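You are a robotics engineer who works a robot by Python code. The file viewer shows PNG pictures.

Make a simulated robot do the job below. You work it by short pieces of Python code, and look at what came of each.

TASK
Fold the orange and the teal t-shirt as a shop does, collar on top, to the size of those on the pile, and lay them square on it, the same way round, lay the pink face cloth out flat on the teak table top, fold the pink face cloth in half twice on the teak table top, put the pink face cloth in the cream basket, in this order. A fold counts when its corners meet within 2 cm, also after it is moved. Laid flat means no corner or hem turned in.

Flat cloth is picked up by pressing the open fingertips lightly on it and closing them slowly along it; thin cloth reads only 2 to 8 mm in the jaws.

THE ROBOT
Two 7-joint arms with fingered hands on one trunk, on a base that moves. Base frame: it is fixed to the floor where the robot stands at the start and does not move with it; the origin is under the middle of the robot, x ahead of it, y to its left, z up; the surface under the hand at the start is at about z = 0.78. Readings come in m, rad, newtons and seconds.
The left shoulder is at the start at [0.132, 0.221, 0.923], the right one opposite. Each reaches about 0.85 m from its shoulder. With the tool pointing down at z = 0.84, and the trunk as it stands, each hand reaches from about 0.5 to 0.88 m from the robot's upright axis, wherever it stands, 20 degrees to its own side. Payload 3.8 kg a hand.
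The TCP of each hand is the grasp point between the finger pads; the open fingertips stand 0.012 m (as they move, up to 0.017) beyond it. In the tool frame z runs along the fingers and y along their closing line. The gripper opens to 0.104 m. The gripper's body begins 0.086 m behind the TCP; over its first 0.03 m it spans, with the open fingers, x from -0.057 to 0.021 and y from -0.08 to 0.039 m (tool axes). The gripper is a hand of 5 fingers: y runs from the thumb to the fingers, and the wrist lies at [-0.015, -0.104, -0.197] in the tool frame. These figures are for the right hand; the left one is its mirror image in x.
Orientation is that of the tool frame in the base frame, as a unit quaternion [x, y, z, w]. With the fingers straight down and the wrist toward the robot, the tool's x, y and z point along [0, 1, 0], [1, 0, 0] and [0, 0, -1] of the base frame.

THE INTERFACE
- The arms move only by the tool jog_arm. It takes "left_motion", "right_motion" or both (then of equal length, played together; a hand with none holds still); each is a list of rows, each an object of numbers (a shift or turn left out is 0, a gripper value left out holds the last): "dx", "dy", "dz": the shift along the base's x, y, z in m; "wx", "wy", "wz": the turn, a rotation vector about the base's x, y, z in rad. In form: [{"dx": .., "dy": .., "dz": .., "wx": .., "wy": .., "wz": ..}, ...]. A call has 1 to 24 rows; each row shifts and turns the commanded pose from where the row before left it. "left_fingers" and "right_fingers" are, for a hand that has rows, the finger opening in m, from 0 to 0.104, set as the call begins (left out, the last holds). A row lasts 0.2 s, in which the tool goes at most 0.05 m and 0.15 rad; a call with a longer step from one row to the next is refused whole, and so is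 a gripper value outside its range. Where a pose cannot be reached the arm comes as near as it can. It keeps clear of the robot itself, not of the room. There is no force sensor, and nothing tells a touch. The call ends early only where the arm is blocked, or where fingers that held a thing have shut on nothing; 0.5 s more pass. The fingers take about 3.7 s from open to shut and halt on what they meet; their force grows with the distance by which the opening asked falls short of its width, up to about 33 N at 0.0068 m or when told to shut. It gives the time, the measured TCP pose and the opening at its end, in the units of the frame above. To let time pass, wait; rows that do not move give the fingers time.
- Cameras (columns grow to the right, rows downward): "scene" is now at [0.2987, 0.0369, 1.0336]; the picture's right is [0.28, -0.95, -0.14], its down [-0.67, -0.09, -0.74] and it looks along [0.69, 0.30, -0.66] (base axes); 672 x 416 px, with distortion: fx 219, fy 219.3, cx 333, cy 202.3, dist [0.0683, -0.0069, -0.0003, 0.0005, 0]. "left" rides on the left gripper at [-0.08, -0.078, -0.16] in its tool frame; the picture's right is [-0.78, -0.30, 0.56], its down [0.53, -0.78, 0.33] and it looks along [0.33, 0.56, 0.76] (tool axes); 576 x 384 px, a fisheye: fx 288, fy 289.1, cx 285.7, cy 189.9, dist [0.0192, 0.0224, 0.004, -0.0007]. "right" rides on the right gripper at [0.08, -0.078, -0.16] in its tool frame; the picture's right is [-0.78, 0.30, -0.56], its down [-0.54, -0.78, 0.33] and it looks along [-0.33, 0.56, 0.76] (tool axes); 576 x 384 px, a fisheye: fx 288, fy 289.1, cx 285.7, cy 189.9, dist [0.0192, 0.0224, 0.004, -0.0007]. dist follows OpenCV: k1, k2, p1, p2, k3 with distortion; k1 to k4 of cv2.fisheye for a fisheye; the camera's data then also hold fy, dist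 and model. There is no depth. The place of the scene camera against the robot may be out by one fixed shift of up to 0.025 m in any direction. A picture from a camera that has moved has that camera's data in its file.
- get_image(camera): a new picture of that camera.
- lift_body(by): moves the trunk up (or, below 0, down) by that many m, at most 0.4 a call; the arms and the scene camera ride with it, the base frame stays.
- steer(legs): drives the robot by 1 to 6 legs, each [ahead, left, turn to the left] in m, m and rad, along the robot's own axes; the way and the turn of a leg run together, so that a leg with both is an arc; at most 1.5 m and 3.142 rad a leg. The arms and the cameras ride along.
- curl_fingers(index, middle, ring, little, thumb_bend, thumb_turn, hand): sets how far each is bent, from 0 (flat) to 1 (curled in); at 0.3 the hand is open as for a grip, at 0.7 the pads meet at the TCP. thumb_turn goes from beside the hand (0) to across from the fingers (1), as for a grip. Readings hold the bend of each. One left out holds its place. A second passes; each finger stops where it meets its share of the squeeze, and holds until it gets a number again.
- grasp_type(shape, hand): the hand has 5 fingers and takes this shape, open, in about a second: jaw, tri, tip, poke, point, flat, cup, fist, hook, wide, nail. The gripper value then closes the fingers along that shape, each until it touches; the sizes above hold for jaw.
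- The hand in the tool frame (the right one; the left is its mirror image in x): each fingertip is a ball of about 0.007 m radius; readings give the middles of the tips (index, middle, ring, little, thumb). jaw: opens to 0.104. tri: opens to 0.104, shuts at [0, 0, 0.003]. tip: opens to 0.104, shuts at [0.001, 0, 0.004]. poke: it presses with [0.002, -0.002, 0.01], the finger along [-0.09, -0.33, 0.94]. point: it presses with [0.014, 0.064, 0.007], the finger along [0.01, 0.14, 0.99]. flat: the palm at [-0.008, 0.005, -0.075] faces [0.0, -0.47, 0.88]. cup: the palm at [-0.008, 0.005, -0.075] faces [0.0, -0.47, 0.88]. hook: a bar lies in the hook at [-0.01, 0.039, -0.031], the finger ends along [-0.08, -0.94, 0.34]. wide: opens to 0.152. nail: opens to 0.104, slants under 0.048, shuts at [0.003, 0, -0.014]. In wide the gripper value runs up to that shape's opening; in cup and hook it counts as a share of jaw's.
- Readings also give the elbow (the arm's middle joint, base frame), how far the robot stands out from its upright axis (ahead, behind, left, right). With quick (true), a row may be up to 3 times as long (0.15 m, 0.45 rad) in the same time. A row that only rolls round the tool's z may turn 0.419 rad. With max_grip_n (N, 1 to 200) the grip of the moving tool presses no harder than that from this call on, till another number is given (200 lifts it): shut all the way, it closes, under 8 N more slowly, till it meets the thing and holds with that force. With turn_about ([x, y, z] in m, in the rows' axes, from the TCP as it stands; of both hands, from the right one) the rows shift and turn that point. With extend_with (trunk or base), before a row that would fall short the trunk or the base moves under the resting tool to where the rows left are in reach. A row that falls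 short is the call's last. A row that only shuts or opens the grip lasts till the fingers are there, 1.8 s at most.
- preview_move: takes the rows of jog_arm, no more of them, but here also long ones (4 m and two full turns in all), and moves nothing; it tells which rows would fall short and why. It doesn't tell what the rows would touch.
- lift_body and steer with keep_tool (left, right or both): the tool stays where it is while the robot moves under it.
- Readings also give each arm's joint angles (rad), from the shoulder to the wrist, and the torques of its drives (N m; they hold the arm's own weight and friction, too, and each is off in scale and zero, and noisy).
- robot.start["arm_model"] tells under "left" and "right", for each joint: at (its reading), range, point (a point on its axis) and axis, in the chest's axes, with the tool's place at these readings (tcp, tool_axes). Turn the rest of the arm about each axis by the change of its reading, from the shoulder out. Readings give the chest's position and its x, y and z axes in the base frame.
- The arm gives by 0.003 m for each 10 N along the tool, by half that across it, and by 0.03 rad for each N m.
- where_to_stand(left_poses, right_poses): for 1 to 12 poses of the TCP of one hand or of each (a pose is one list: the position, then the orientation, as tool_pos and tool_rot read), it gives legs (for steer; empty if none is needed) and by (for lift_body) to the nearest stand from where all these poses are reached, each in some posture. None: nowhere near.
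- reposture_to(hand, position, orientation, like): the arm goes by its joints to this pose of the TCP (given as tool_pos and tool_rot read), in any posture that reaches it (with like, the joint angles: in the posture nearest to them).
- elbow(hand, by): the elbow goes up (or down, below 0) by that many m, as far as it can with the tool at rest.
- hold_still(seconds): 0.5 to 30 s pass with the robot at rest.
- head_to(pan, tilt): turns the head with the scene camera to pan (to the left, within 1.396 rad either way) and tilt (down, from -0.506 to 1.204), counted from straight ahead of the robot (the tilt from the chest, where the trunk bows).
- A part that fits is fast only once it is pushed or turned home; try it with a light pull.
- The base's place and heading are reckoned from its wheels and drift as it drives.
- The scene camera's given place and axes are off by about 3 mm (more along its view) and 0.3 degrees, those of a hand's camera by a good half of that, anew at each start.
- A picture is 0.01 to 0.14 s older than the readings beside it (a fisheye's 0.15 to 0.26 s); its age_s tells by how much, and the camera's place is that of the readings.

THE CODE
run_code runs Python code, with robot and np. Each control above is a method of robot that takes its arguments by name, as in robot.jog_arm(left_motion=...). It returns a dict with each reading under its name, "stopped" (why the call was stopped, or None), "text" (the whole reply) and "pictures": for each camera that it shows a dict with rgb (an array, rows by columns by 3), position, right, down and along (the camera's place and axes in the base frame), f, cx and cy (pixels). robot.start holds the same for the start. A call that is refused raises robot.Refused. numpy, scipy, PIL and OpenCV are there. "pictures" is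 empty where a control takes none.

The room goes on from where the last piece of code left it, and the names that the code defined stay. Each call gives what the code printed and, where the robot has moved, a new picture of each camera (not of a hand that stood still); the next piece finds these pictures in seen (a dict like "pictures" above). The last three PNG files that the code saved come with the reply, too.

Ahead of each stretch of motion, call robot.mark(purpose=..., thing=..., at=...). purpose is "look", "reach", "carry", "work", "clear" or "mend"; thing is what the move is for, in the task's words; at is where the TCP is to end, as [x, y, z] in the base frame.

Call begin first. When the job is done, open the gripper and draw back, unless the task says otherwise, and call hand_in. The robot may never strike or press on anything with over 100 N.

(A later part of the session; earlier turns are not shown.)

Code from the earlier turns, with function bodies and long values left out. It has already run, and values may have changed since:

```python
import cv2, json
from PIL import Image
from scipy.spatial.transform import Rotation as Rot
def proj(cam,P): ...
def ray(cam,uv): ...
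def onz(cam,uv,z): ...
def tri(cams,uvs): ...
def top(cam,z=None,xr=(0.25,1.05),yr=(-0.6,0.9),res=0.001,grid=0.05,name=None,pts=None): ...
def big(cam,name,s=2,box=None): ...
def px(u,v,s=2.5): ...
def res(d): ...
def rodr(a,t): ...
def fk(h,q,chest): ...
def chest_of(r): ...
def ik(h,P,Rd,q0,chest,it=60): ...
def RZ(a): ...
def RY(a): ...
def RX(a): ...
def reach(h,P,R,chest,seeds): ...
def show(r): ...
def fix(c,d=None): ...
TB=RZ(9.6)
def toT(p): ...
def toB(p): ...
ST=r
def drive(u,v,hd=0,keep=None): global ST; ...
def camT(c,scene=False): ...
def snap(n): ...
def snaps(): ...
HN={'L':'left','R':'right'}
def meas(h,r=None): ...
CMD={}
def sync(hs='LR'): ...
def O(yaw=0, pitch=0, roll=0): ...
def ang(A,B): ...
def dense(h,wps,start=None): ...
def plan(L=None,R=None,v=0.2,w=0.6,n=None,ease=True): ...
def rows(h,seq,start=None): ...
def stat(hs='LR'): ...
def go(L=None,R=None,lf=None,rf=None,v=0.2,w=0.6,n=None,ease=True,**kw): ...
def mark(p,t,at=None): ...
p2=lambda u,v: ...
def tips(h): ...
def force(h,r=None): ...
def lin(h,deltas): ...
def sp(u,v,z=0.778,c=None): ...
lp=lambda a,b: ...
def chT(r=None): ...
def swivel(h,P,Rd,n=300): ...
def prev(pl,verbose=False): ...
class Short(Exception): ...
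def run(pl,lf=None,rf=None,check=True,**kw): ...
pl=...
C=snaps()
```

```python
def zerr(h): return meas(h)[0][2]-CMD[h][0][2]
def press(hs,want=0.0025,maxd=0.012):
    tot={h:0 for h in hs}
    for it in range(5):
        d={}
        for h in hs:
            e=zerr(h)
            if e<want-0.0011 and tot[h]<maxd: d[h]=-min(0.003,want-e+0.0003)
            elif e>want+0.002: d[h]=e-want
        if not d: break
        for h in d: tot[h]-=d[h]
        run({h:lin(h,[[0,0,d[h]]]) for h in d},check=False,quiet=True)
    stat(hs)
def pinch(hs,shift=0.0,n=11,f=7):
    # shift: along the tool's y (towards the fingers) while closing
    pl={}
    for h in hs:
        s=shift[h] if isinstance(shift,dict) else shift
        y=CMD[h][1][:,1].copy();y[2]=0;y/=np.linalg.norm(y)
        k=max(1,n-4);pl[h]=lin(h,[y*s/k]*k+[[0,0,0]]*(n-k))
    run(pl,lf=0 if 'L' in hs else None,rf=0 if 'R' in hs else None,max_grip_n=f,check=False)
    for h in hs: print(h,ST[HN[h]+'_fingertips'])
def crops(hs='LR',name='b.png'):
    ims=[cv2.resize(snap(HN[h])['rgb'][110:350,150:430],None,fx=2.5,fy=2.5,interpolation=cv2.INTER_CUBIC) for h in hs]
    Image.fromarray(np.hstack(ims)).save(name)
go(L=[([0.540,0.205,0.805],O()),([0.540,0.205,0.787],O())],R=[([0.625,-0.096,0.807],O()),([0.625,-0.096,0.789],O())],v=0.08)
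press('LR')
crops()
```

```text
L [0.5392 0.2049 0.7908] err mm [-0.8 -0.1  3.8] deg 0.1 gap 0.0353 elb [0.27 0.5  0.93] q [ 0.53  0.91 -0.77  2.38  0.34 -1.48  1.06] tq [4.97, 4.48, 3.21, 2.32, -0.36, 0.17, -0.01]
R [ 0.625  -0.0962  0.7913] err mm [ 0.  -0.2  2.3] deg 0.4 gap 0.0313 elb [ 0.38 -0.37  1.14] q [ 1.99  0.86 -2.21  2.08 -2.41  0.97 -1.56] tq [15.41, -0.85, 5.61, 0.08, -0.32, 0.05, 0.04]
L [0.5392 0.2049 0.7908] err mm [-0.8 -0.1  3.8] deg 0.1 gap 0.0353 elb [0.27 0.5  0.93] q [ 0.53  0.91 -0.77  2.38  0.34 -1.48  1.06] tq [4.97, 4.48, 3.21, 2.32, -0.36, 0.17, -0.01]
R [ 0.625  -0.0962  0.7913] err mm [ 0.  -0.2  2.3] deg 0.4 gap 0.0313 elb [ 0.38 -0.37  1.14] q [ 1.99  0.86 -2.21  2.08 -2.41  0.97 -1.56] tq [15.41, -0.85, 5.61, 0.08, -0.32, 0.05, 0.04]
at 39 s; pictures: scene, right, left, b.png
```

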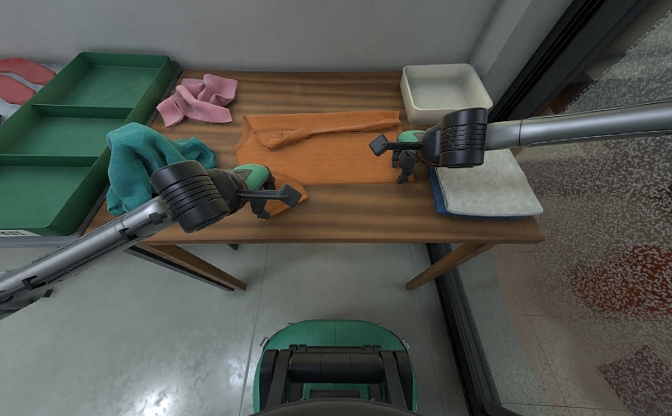

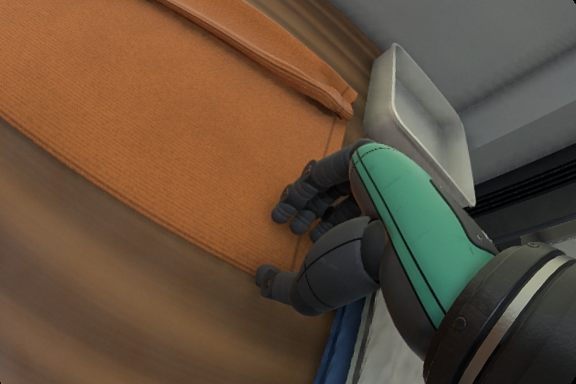

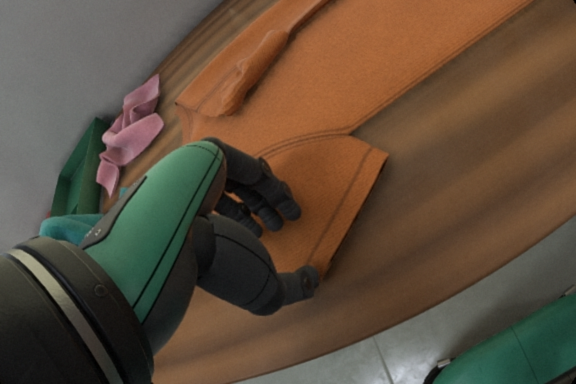

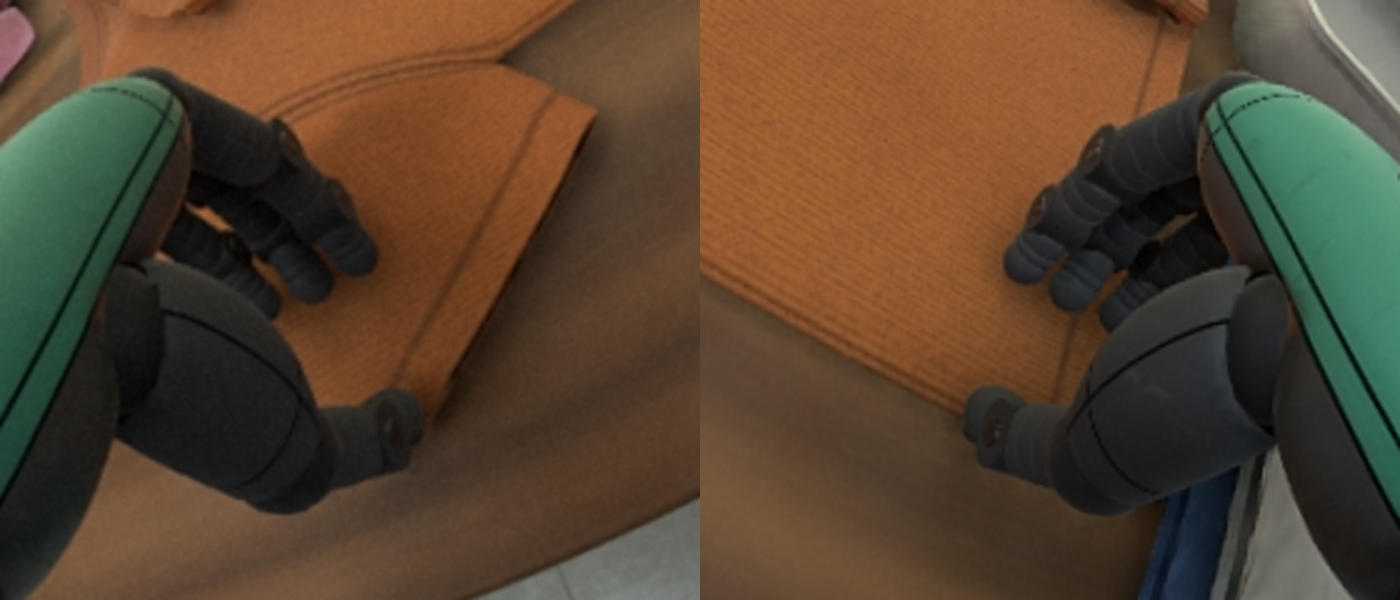

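```python
mark('work','orange t-shirt',[0.785,0.205,0.805])
CMD_L=CMD['L']
pinch('LR',shift=0.010)
crops(name='a.png')
go(L=[([0.562,0.205,0.815],O(0,0)),([0.615,0.205,0.86],O(0,-5)),([0.665,0.205,0.892],O(0,-10))],R=[([0.640,-0.096,0.803],O(0,0)),([0.657,-0.096,0.82],O(0,-5)),([0.674,-0.096,0.833],O(0,-10))],v=0.1)
crops()
```

```text
L [0.5481 0.2038 0.7914] err mm [-1.9 -1.2  4.4] deg 0.2 gap 0.0 elb [0.27 0.49 0.93] q [ 0.55  0.89 -0.77  2.35  0.35 -1.48  1.04] tq [5.29, 5.19, 3.29, 1.4, -0.41, -0.04, -0.09]
R [ 0.6342 -0.096   0.792 ] err mm [-0.8 -0.   3. ] deg 0.4 gap 0.0 elb [ 0.39 -0.37  1.14] q [ 1.99  0.84 -2.2   2.04 -2.39  0.96 -1.58] tq [14.76, -0.7, 5.21, -0.64, -0.37, 0.28, 0.01]
L [[-0.0055, 0.0024, 0.0034], [0.0111, 0.0031, 0.0038], [0.028, 0.0, -0.0004], [0.0416, 0.0023, -0.0119], [0.0003, -0.0101, 0.0038]]
R [[0.0058, 0.0051, 0.0056], [-0.0117, 0.0039, 0.004], [-0.028, 0.0, -0.0002], [-0.0426, 0.0021, -0.0121], [-0.0007, -0.0086, 0.0041]]
L [0.6647 0.2042 0.8927] err mm [-0.3 -0.8  0.7] deg 0.3 gap 0.0 elb [0.38 0.43 0.96] q [ 1.03  0.6  -0.69  1.86  0.7  -1.74  0.75] tq [12.71, 2.2, 6.0, 3.36, -0.51, 0.49, 0.04]
R [ 0.6735 -0.0963  0.8337] err mm [-0.5 -0.3  0.7] deg 0.2 gap 0.0 elb [ 0.4  -0.34  1.17] q [ 2.07  0.74 -2.14  1.8  -1.88  0.95 -1.96] tq [20.05, -0.56, 7.46, -0.85, -0.6, -0.32, 0.05]
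at 44 s; pictures: scene, right, left, a.png, b.png
```

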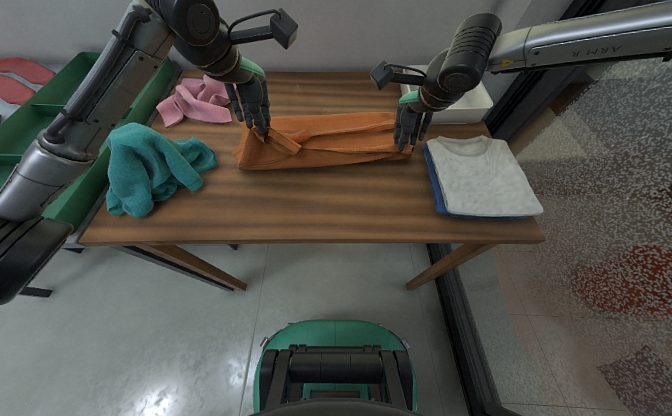

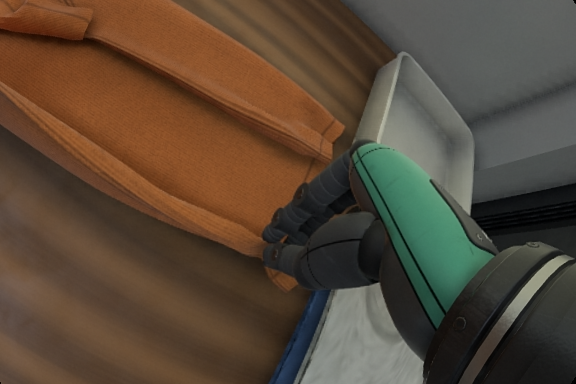

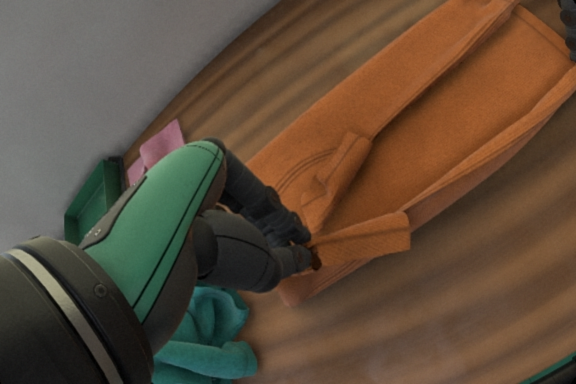

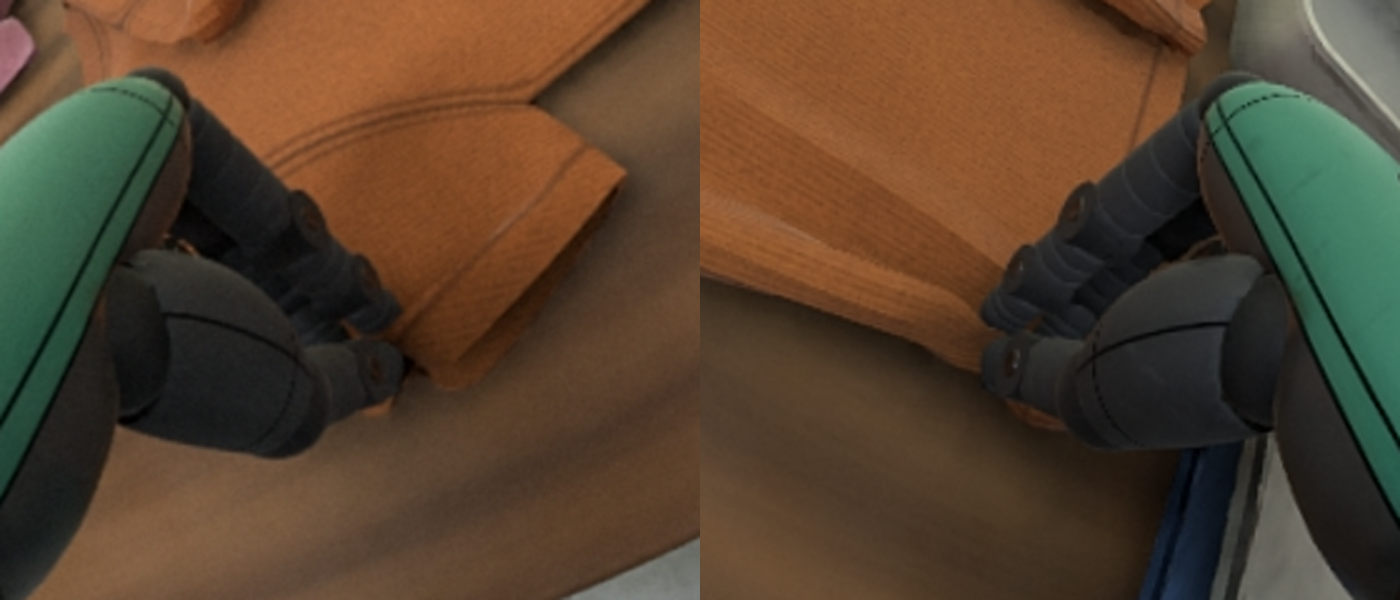

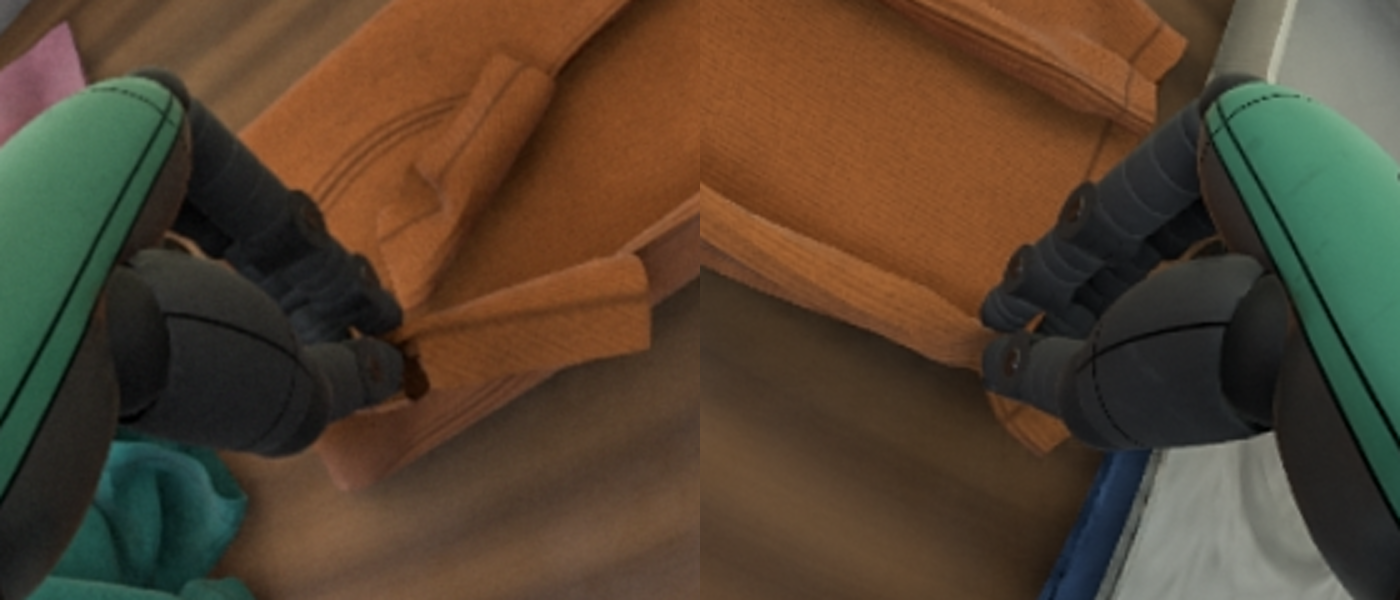

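```python
go(L=[([0.725,0.205,0.865],O(0,-15)),([0.783,0.205,0.820],O(0,-18))],R=[([0.695,-0.096,0.822],O(0,-18)),([0.713,-0.096,0.805],O(0,-25))],v=0.1)
C=snaps()
top(C['scene'],z=0.785,xr=(0.55,0.95),yr=(-0.2,0.4),res=0.0005,name='a.png')
top(C['left'],z=0.785,xr=(0.55,0.95),yr=(-0.2,0.4),res=0.0005,name='b.png')
top(C['right'],z=0.787,xr=(0.55,0.95),yr=(-0.2,0.4),res=0.0005,name='c.png')
```

```text
L [0.7824 0.2044 0.8202] err mm [-0.6 -0.6  0.2] deg 0.4 gap 0.0 elb [0.44 0.34 0.99] q [ 1.26  0.29 -0.78  1.02  0.68 -1.48  0.44] tq [16.69, 0.81, 4.46, 4.57, -0.33, 0.45, 0.04]
R [ 0.7125 -0.0956  0.8053] err mm [-0.5  0.4  0.3] deg 0.2 gap 0.0 elb [ 0.44 -0.29  1.13] q [ 1.9   0.52 -2.04  1.29 -1.48  1.07 -2.38] tq [23.02, -0.64, 6.51, -1.27, -0.25, -0.42, 0.03]
at 46 s; pictures: scene, right, left, a.png, b.png, c.png
```

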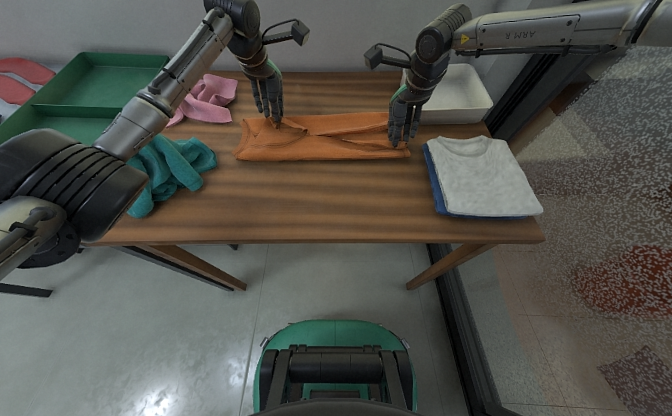

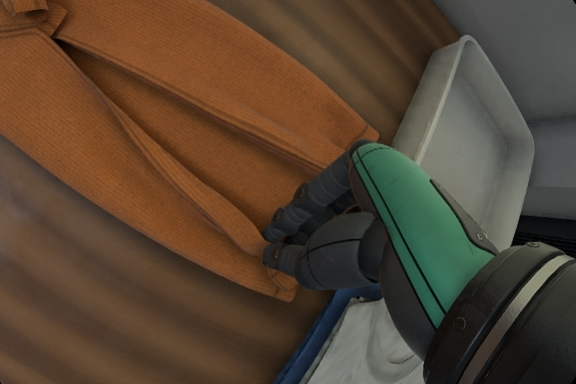

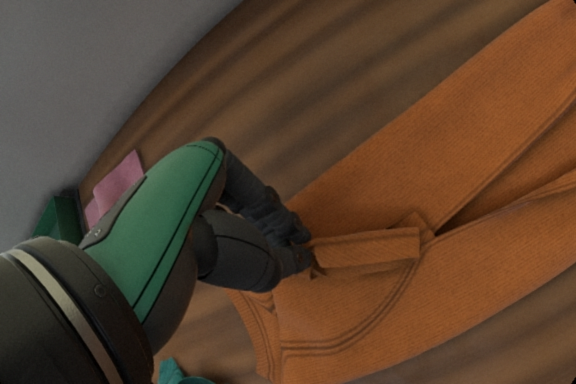

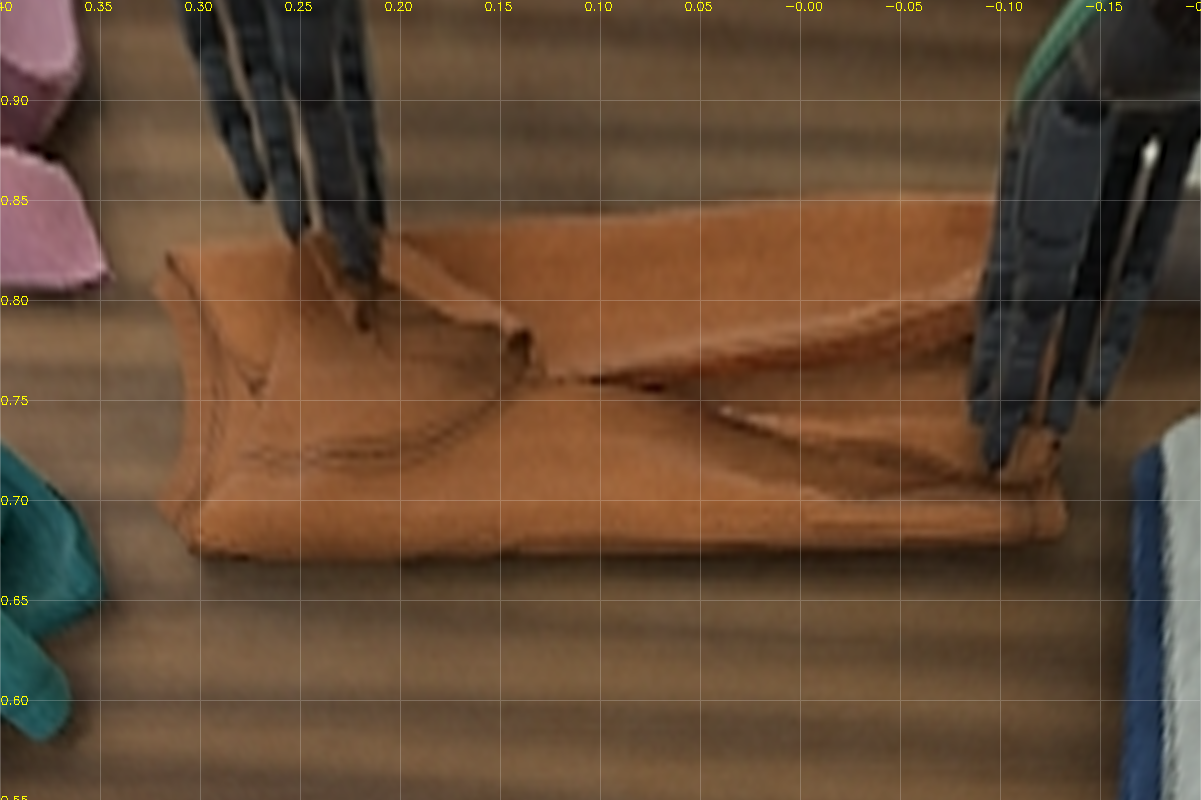

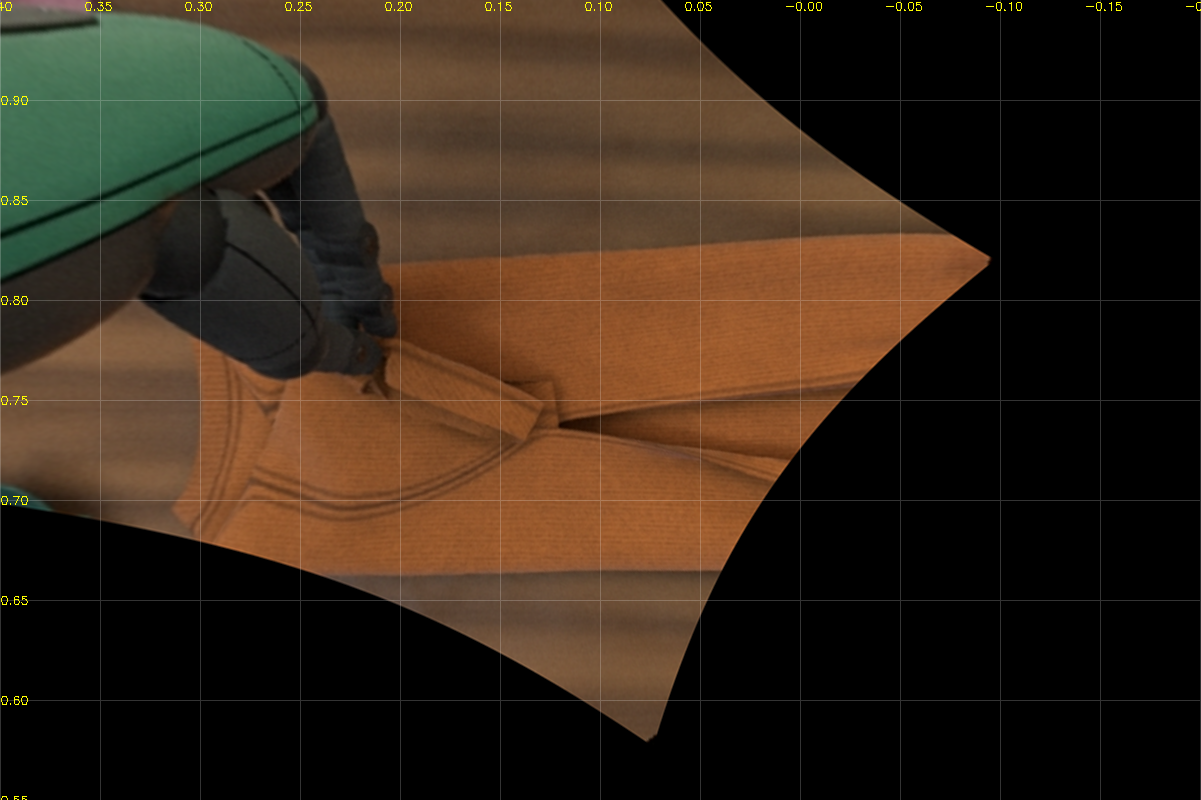

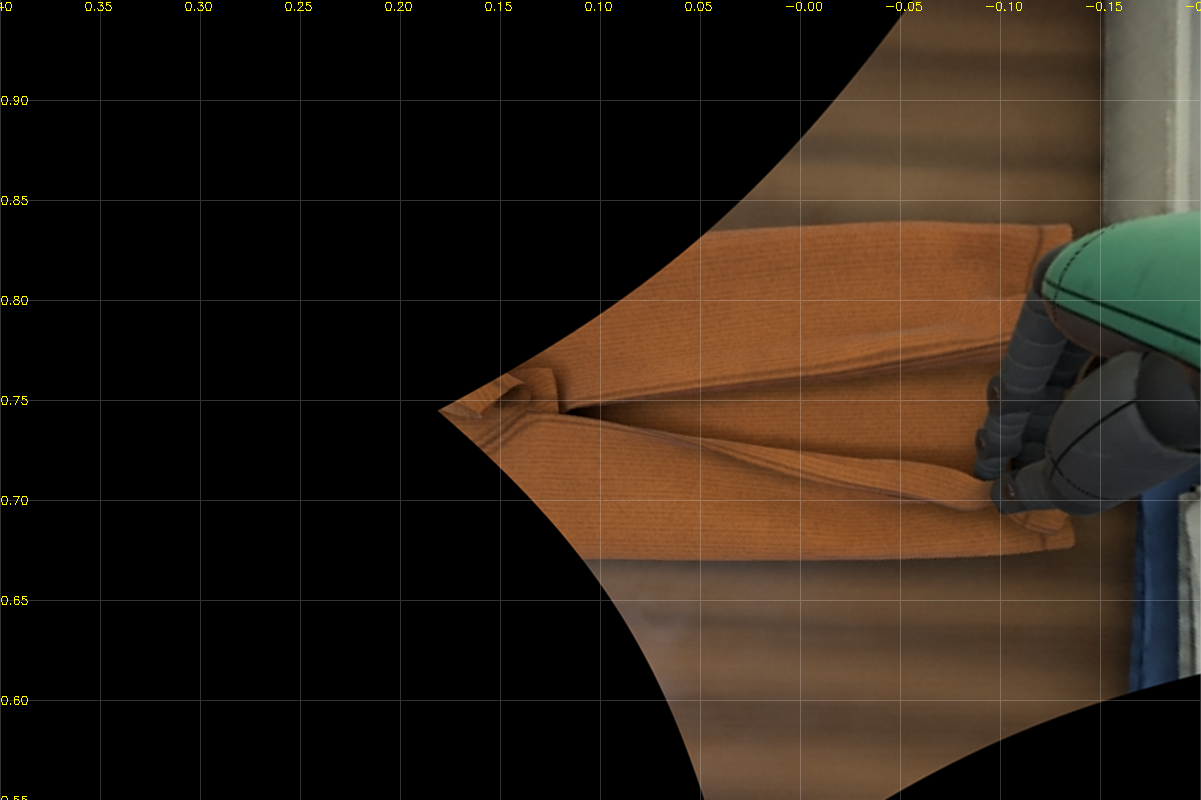

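```python
mark('mend','orange t-shirt',[0.747,0.205,0.818])
go(L=[([0.72,0.205,0.872],O(0,-15)),([0.665,0.205,0.897],O(0,-10)),([0.632,0.205,0.875],O(0,-10)),([0.69,0.205,0.862],O(0,-15)),([0.747,0.205,0.818],O(0,-22))],
   R=[([0.692,-0.096,0.826],O(0,-20)),([0.668,-0.096,0.834],O(0,-15)),([0.648,-0.096,0.816],O(0,-12)),([0.668,-0.096,0.818],O(0,-18)),([0.688,-0.096,0.804],O(0,-25))],v=0.1)
C=snaps()
top(C['scene'],z=0.785,xr=(0.55,0.95),yr=(-0.2,0.4),res=0.0005,name='a.png')
top(C['left'],z=0.785,xr=(0.55,0.95),yr=(-0.2,0.4),res=0.0005,name='b.png')
top(C['right'],z=0.787,xr=(0.55,0.95),yr=(-0.2,0.4),res=0.0005,name='c.png')
```

```text
L [0.7459 0.2044 0.8189] err mm [-1.1 -0.6  0.9] deg 0.1 gap 0.0 elb [0.43 0.36 0.98] q [ 1.2   0.35 -0.77  1.17  0.71 -1.6   0.49] tq [16.18, 1.0, 4.97, 4.3, -0.21, 0.28, 0.01]
R [ 0.6878 -0.0959  0.8045] err mm [-0.2  0.1  0.5] deg 0.2 gap 0.0 elb [ 0.43 -0.3   1.14] q [ 1.94  0.58 -2.08  1.44 -1.52  1.05 -2.3 ] tq [23.24, -0.99, 7.15, -1.47, -0.14, -0.18, 0.0]
at 51 s; pictures: scene, right, left, a.png, b.png, c.png
```

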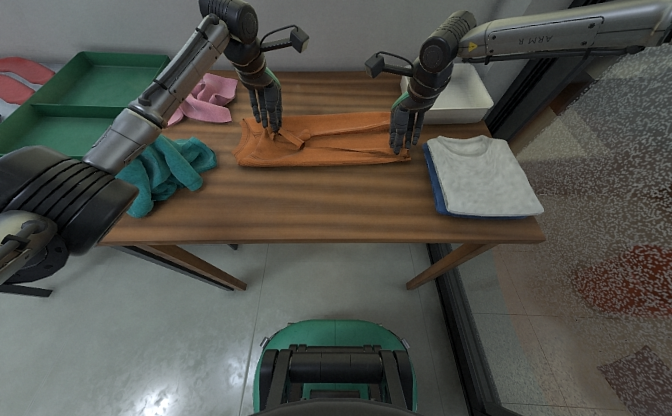

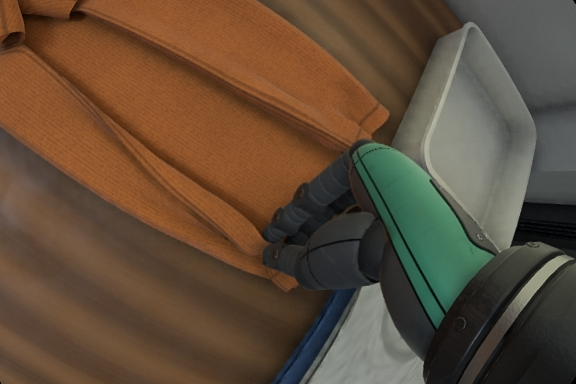

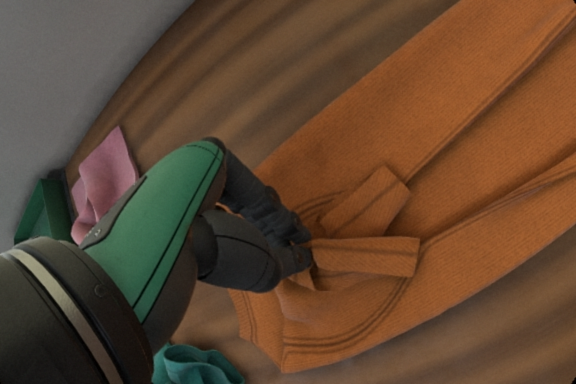

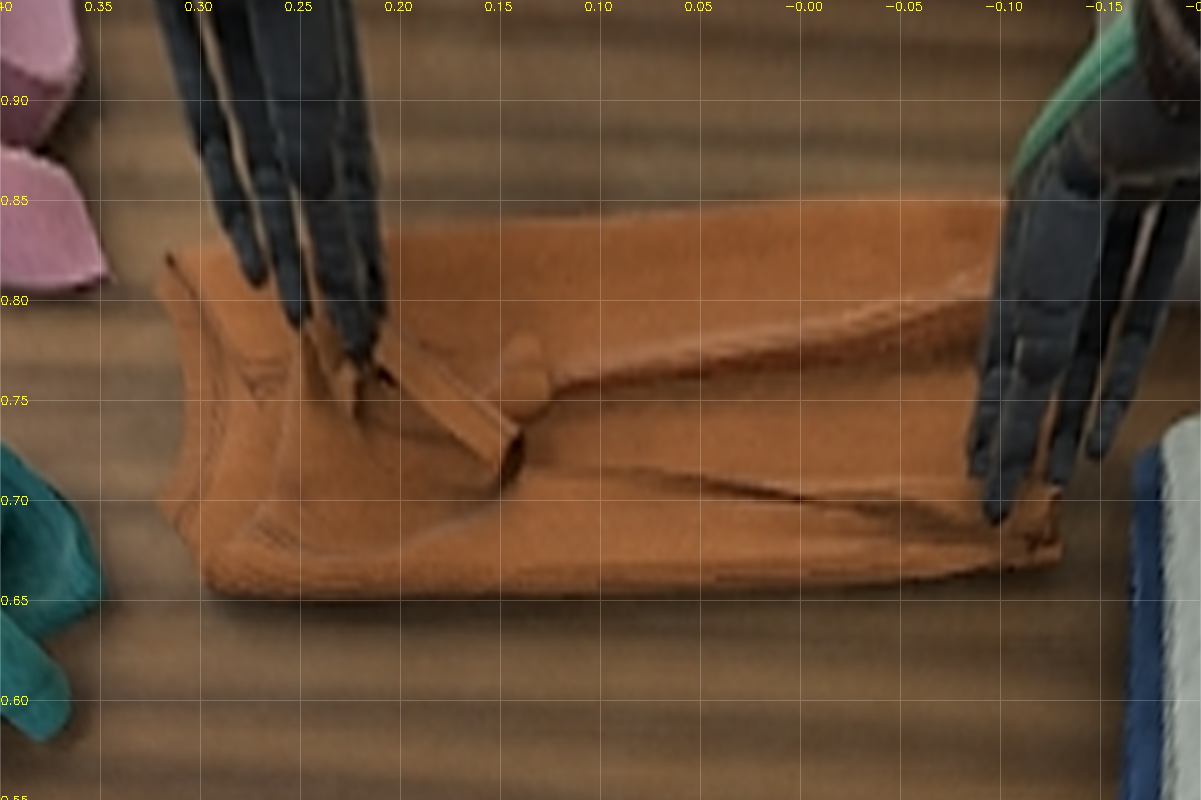

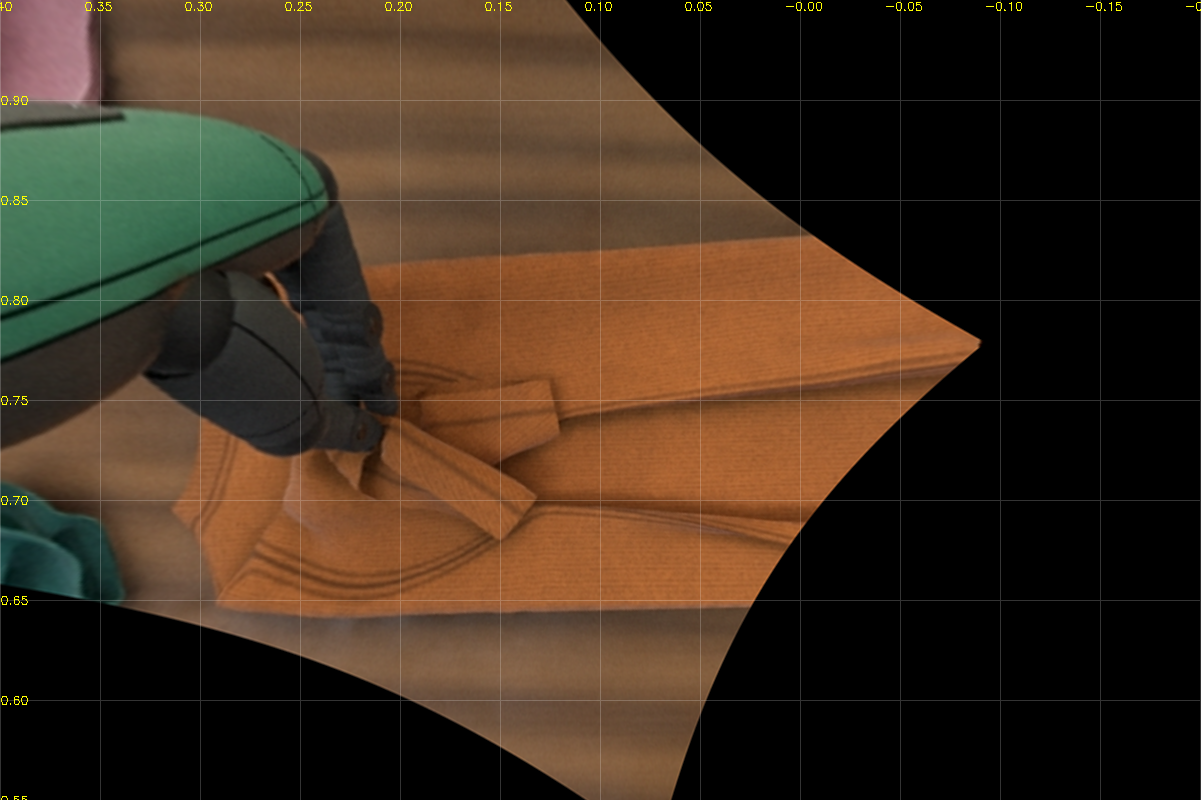

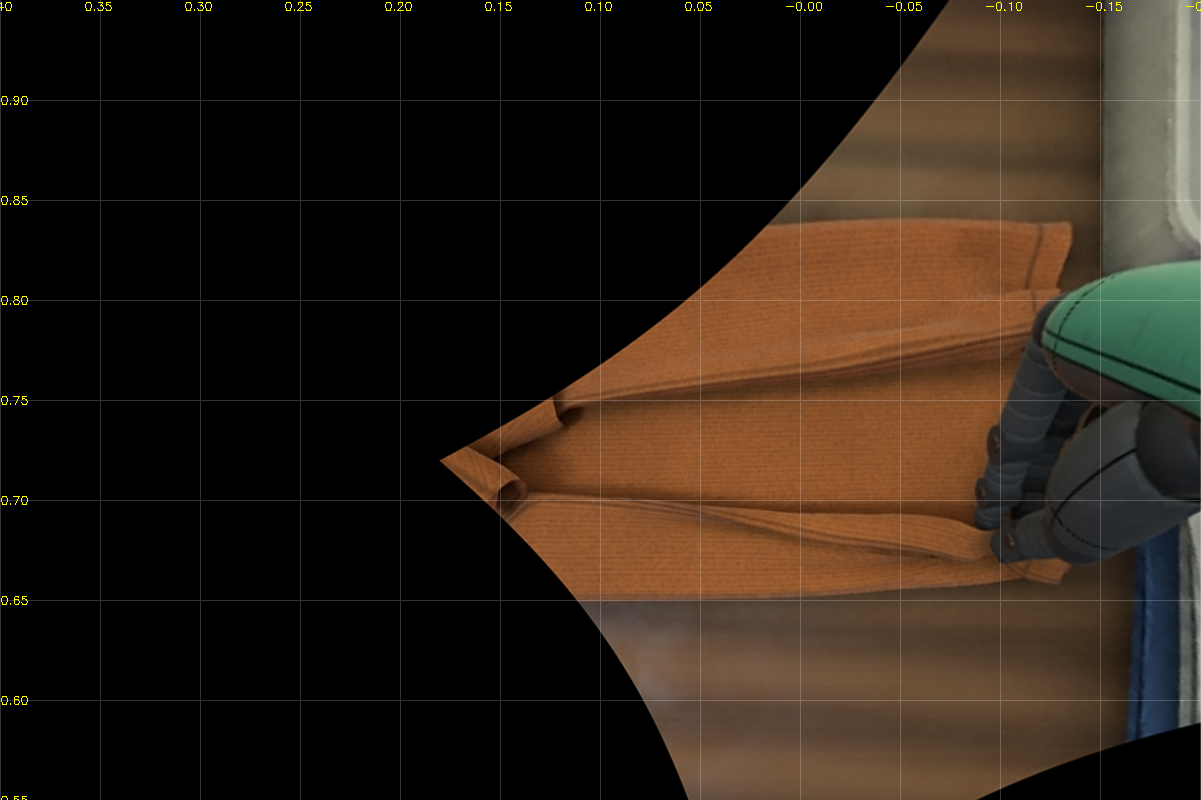

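```python
mark('clear','orange t-shirt',[0.79,0.2,0.88])
pl=plan(L=[([0.768,0.205,0.825],O(0,-15)),([0.795,0.205,0.885],O(0,0))],R=[([0.716,-0.096,0.810],O(0,-20)),([0.75,-0.096,0.875],O(0,0))],v=0.08)
for h in 'LR': pl[h]=[CMD[h]]*2+pl[h]
run(pl,lf=0.034,rf=0.032)
C=snaps()
top(C['scene'],z=0.785,xr=(0.55,0.95),yr=(-0.2,0.4),res=0.0005,name='a.png')
top(C['left'],z=0.785,xr=(0.55,0.95),yr=(-0.2,0.4),res=0.0005,name='b.png')
top(C['right'],z=0.787,xr=(0.55,0.95),yr=(-0.2,0.4),res=0.0005,name='c.png')
```

```text
L [0.7944 0.2048 0.8858] err mm [-0.6 -0.2  0.8] deg 0.1 gap 0.0346 elb [0.42 0.38 0.98] q [ 1.19  0.44 -0.77  1.4   0.57 -1.4   0.59] tq [16.17, 0.36, 5.84, 3.69, -0.38, 0.53, -0.04]
R [ 0.7505 -0.0961  0.8751] err mm [ 0.5 -0.1  0.1] deg 0.2 gap 0.0328 elb [ 0.42 -0.32  1.18] q [ 2.1   0.65 -2.13  1.61 -1.93  0.86 -1.98] tq [22.03, -1.0, 7.5, -1.54, -0.49, -0.34, -0.02]
at 55 s; pictures: scene, right, left, a.png, b.png, c.png
```

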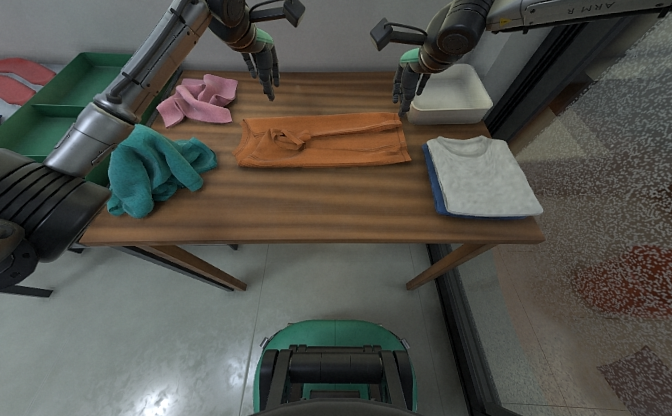

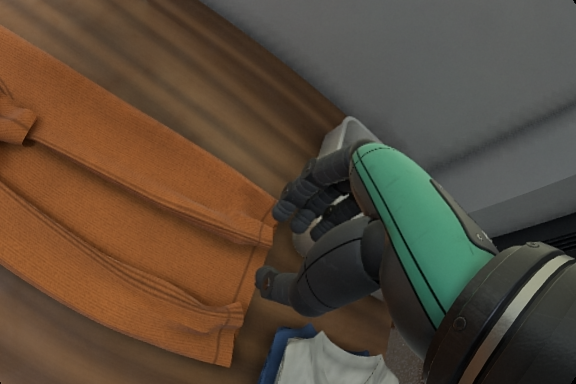

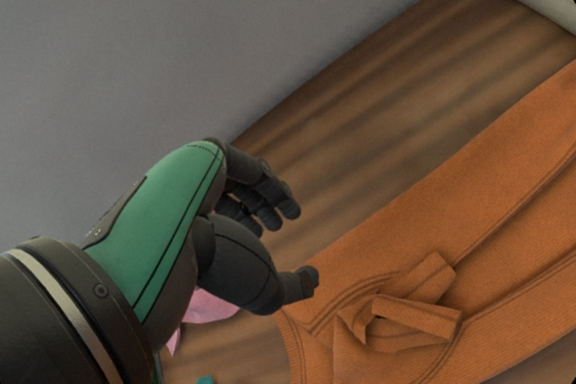

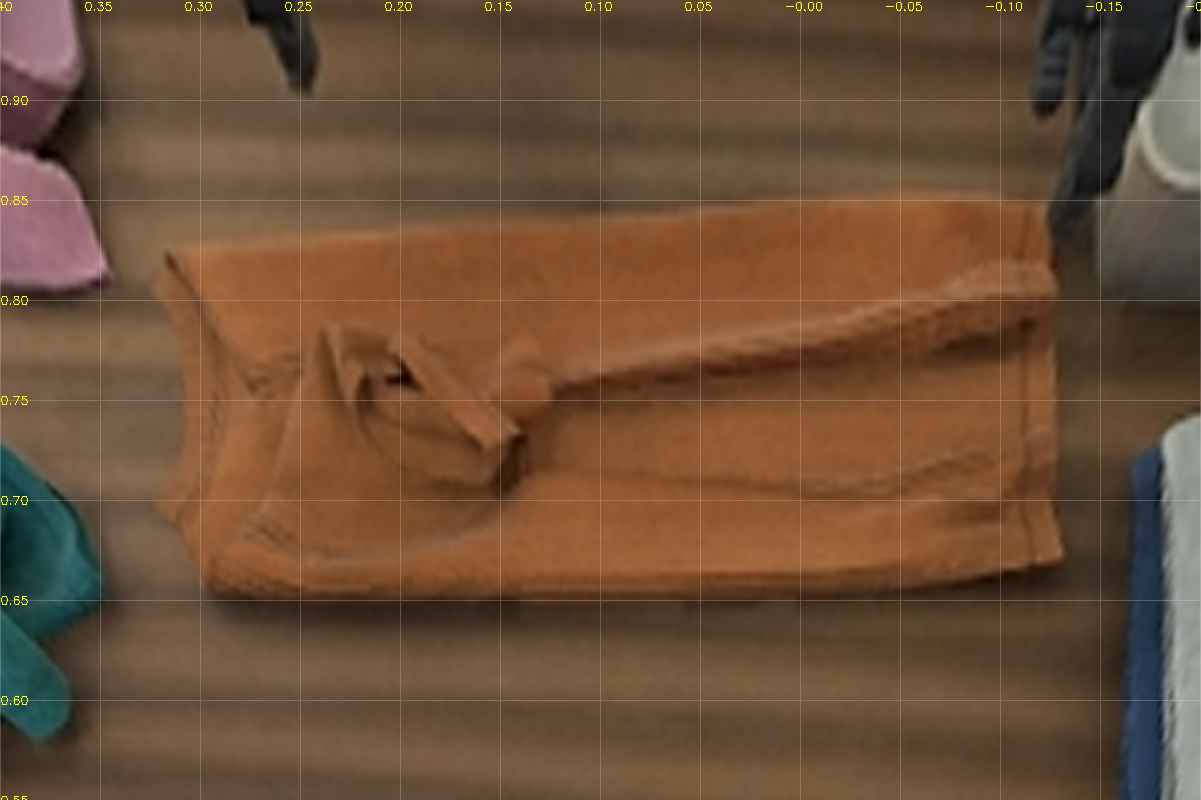

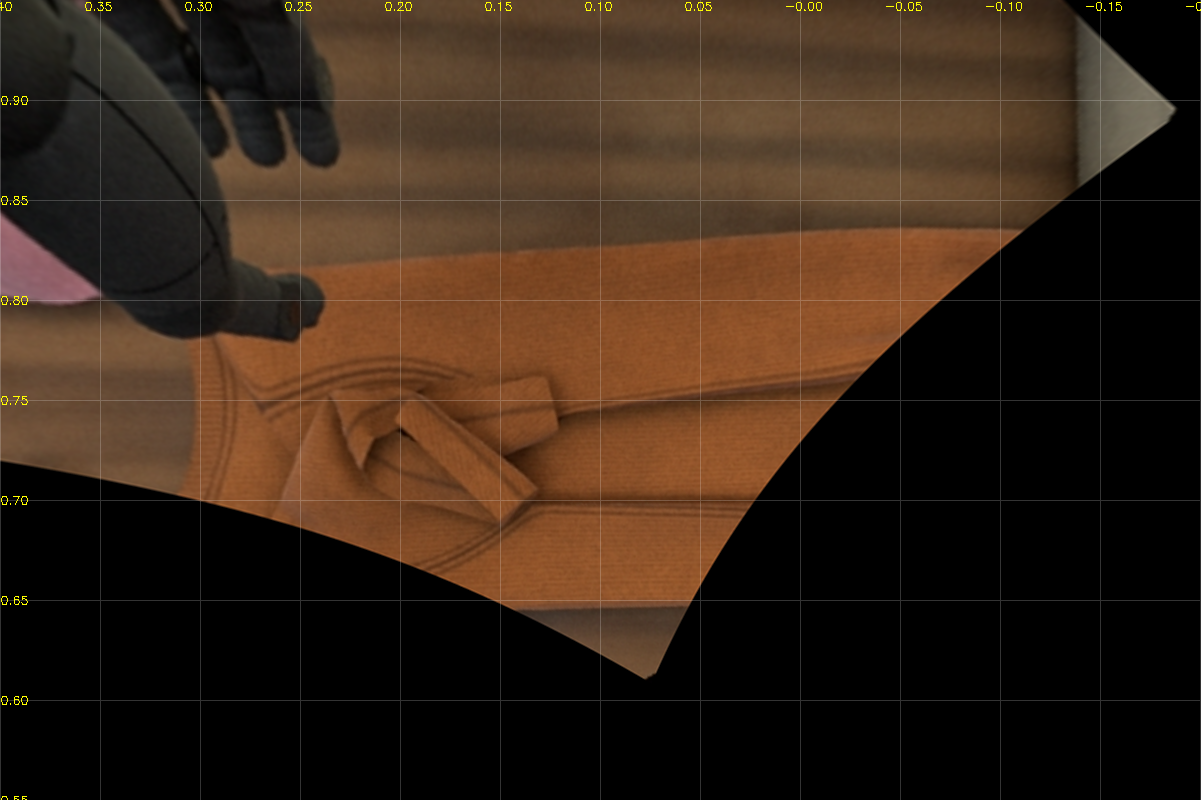

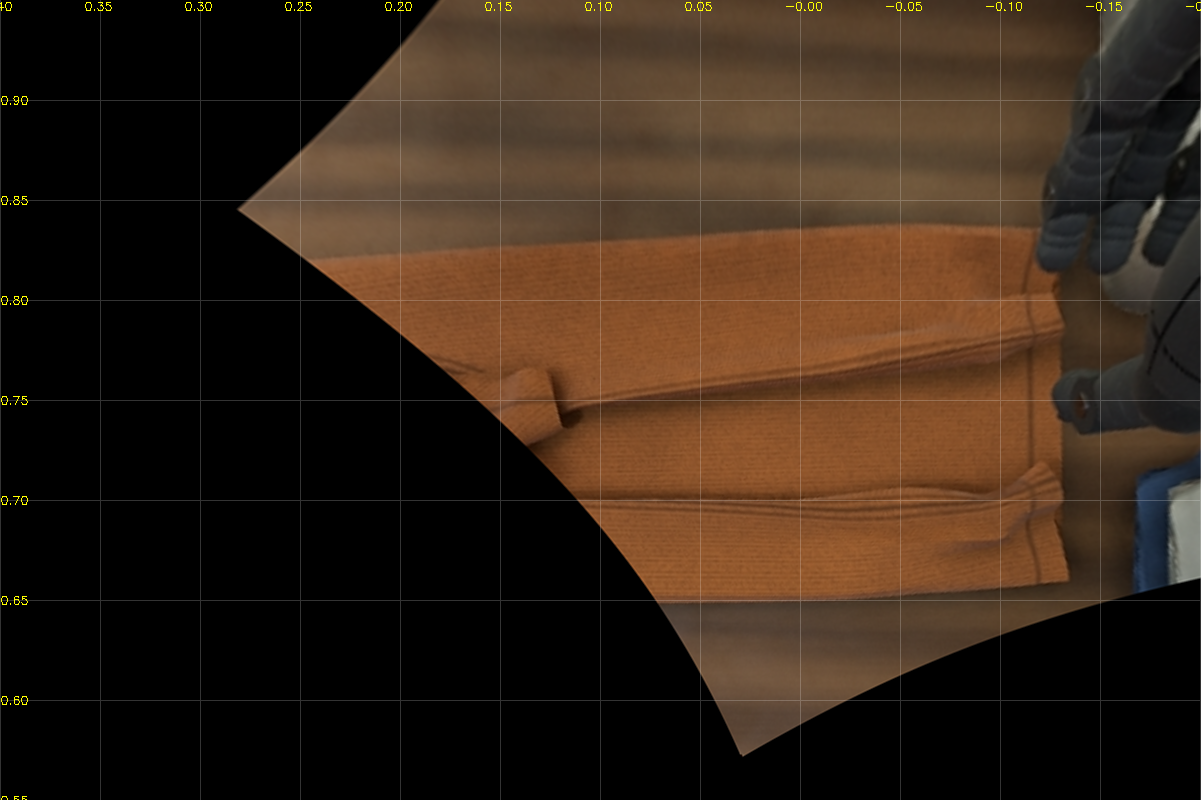

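```python
mark('reach','orange t-shirt',[0.815,-0.10,0.79])
drive(0.228,0.09,keep='both');sync();stat()
def hf(zl=0.0):
    L=[([0.812,0.0,0.89],O(-45)),([0.812,-0.098,0.82],O(-58)),([0.812,-0.098,0.79],O(-58)),([0.805,0.095,0.98],O(-58)),([0.795,0.285,0.81],O(-58))]
    R=[([0.70,-0.11,0.875],O(40)),([0.682,-0.108,0.82],O(50)),([0.682,-0.108,0.79],O(50)),([0.675,0.09,0.98],O(50)),([0.665,0.28,0.81],O(50))]
    return plan(L,R)
print(prev(hf(),True))
```

```text
base [0.222 0.091 0.   ] 0.08 None
L [0.7916 0.2057 0.8862] err mm [0. 0. 0.] deg 0.0 gap 0.0346 elb [0.49 0.45 0.95] q [ 1.02  0.56 -0.78  1.9   0.52 -1.62  0.83] tq [12.89, 0.62, 5.99, 3.0, -0.57, 0.5, -0.02]
R [ 0.7478 -0.0958  0.8756] err mm [0. 0. 0.] deg 0.0 gap 0.0328 elb [ 0.46 -0.36  1.18] q [ 2.24  0.99 -2.22  2.11 -2.13  0.97 -1.82] tq [16.05, -2.4, 7.06, -1.19, -0.66, -0.38, 0.08]
right hand would fall short: row 9, 10, 11, 12, 13 (row 9: joint 3, 7 at its end (1 is at the shoulder); short by 0.006 m and 0.035 rad; another posture of the arm reaches the last pose; with extend_with the robot looks for a place from which the rows are in reach)
False
at 58 s; pictures: scene
```

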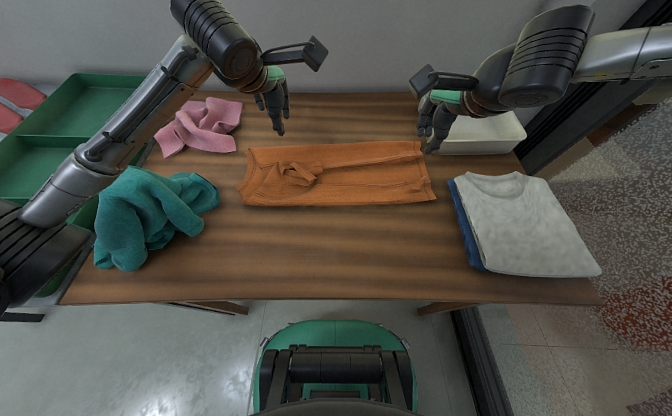

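```python
qnat=np.array([0.75,0.77,-0.86,2.0,0.08,-1.14,1.05])
qc=np.array(ST['right_joint angles'])
qa,e,pt=ik('right',np.array([0.74,-0.10,0.95]),O(15),qc,chT());print(qa.round(2),e)
qb,e,pt=ik('right',np.array([0.68,-0.105,0.94]),O(50),qnat,chT());print(qb.round(2),e,pt[3])
for s in np.linspace(0,1,11):
    p,Rm,ax,pt=fk('right',qa+(qb-qa)*s,chT());print('%.1f'%s,p.round(2),'elb',pt[3].round(2),'wr',pt[5].round(2),'cam',(p+Rm@[0.08,-0.078,-0.16]).round(2))
```

```text
[ 2.41  1.1  -2.18  2.11 -1.8   0.93 -2.31] 1.7931815790654713e-05
[ 1.05  1.27 -0.72  2.17  1.55 -1.18 -0.07] 0.00021847202582295024 [ 0.38292434 -0.40401822  1.0577669 ]
0.0 [ 0.74 -0.1   0.95] elb [ 0.42 -0.38  1.19] wr [ 0.64 -0.14  1.15] cam [ 0.64 -0.04  1.11]
0.1 [ 0.71 -0.    0.98] elb [ 0.43 -0.38  1.17] wr [ 0.64 -0.13  1.14] cam [ 0.65 -0.03  1.16]
0.2 [0.69 0.06 1.04] elb [ 0.43 -0.38  1.16] wr [ 0.64 -0.13  1.14] cam [ 0.68 -0.05  1.2 ]
0.3 [0.71 0.08 1.12] elb [ 0.43 -0.39  1.14] wr [ 0.64 -0.13  1.14] cam [ 0.71 -0.1   1.21]
0.4 [0.75 0.06 1.18] elb [ 0.43 -0.39  1.12] wr [ 0.64 -0.13  1.14] cam [ 0.74 -0.14  1.18]
0.5 [0.8  0.01 1.2 ] elb [ 0.43 -0.39  1.11] wr [ 0.64 -0.14  1.14] cam [ 0.74 -0.17  1.13]
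0.6 [ 0.84 -0.05  1.17] elb [ 0.42 -0.39  1.1 ] wr [ 0.64 -0.15  1.14] cam [ 0.71 -0.17  1.07]
0.7 [ 0.85 -0.1   1.1 ] elb [ 0.41 -0.4   1.08] wr [ 0.63 -0.16  1.14] cam [ 0.67 -0.16  1.04]
0.8 [ 0.82 -0.12  1.03] elb [ 0.4  -0.4   1.07] wr [ 0.63 -0.17  1.14] cam [ 0.63 -0.14  1.04]
0.9 [ 0.76 -0.12  0.97] elb [ 0.39 -0.4   1.06] wr [ 0.63 -0.18  1.14] cam [ 0.59 -0.12  1.06]
1.0 [ 0.68 -0.11  0.94] elb [ 0.38 -0.4   1.06] wr [ 0.62 -0.19  1.14] cam [ 0.57 -0.11  1.1 ]
at 58 s; pictures: none, as the robot has not moved
```

```python
def repost(h,p,Rm,like):
    global ST
    r=robot.reposture_to(hand=HN[h],position=[float(a) for a in toB(p)],orientation=[float(a) for a in Rot.from_matrix(TB@Rm).as_quat()],like=[float(a) for a in like])
    ST={**ST,**r};print(r['stopped']);sync();stat(h)
mark('reach','orange t-shirt',[0.682,-0.108,0.79])
go(R=[([0.72,-0.10,0.925],O(15))])
qb,e,pt=ik('right',np.array([0.68,-0.105,0.905]),O(50),qnat,chT())
repost('R',[0.68,-0.105,0.905],O(50),qb)
```

```text
R [ 0.7202 -0.0992  0.9249] err mm [ 0.2  0.8 -0.1] deg 0.2 gap 0.0328 elb [ 0.41 -0.39  1.17] q [ 2.31  1.18 -2.13  2.2  -1.92  0.96 -2.25] tq [13.52, -3.2, 7.29, -1.04, -0.46, -0.65, 0.13]
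None
R [ 0.6799 -0.1055  0.9051] err mm [0. 0. 0.] deg 0.0 gap 0.0328 elb [ 0.38 -0.41  1.05] q [ 0.98  1.29 -0.75  2.17  1.5  -1.09 -0.09] tq [13.69, 4.3, 7.63, 0.82, 0.11, 0.94, 0.06]
at 63 s; pictures: scene, right
```

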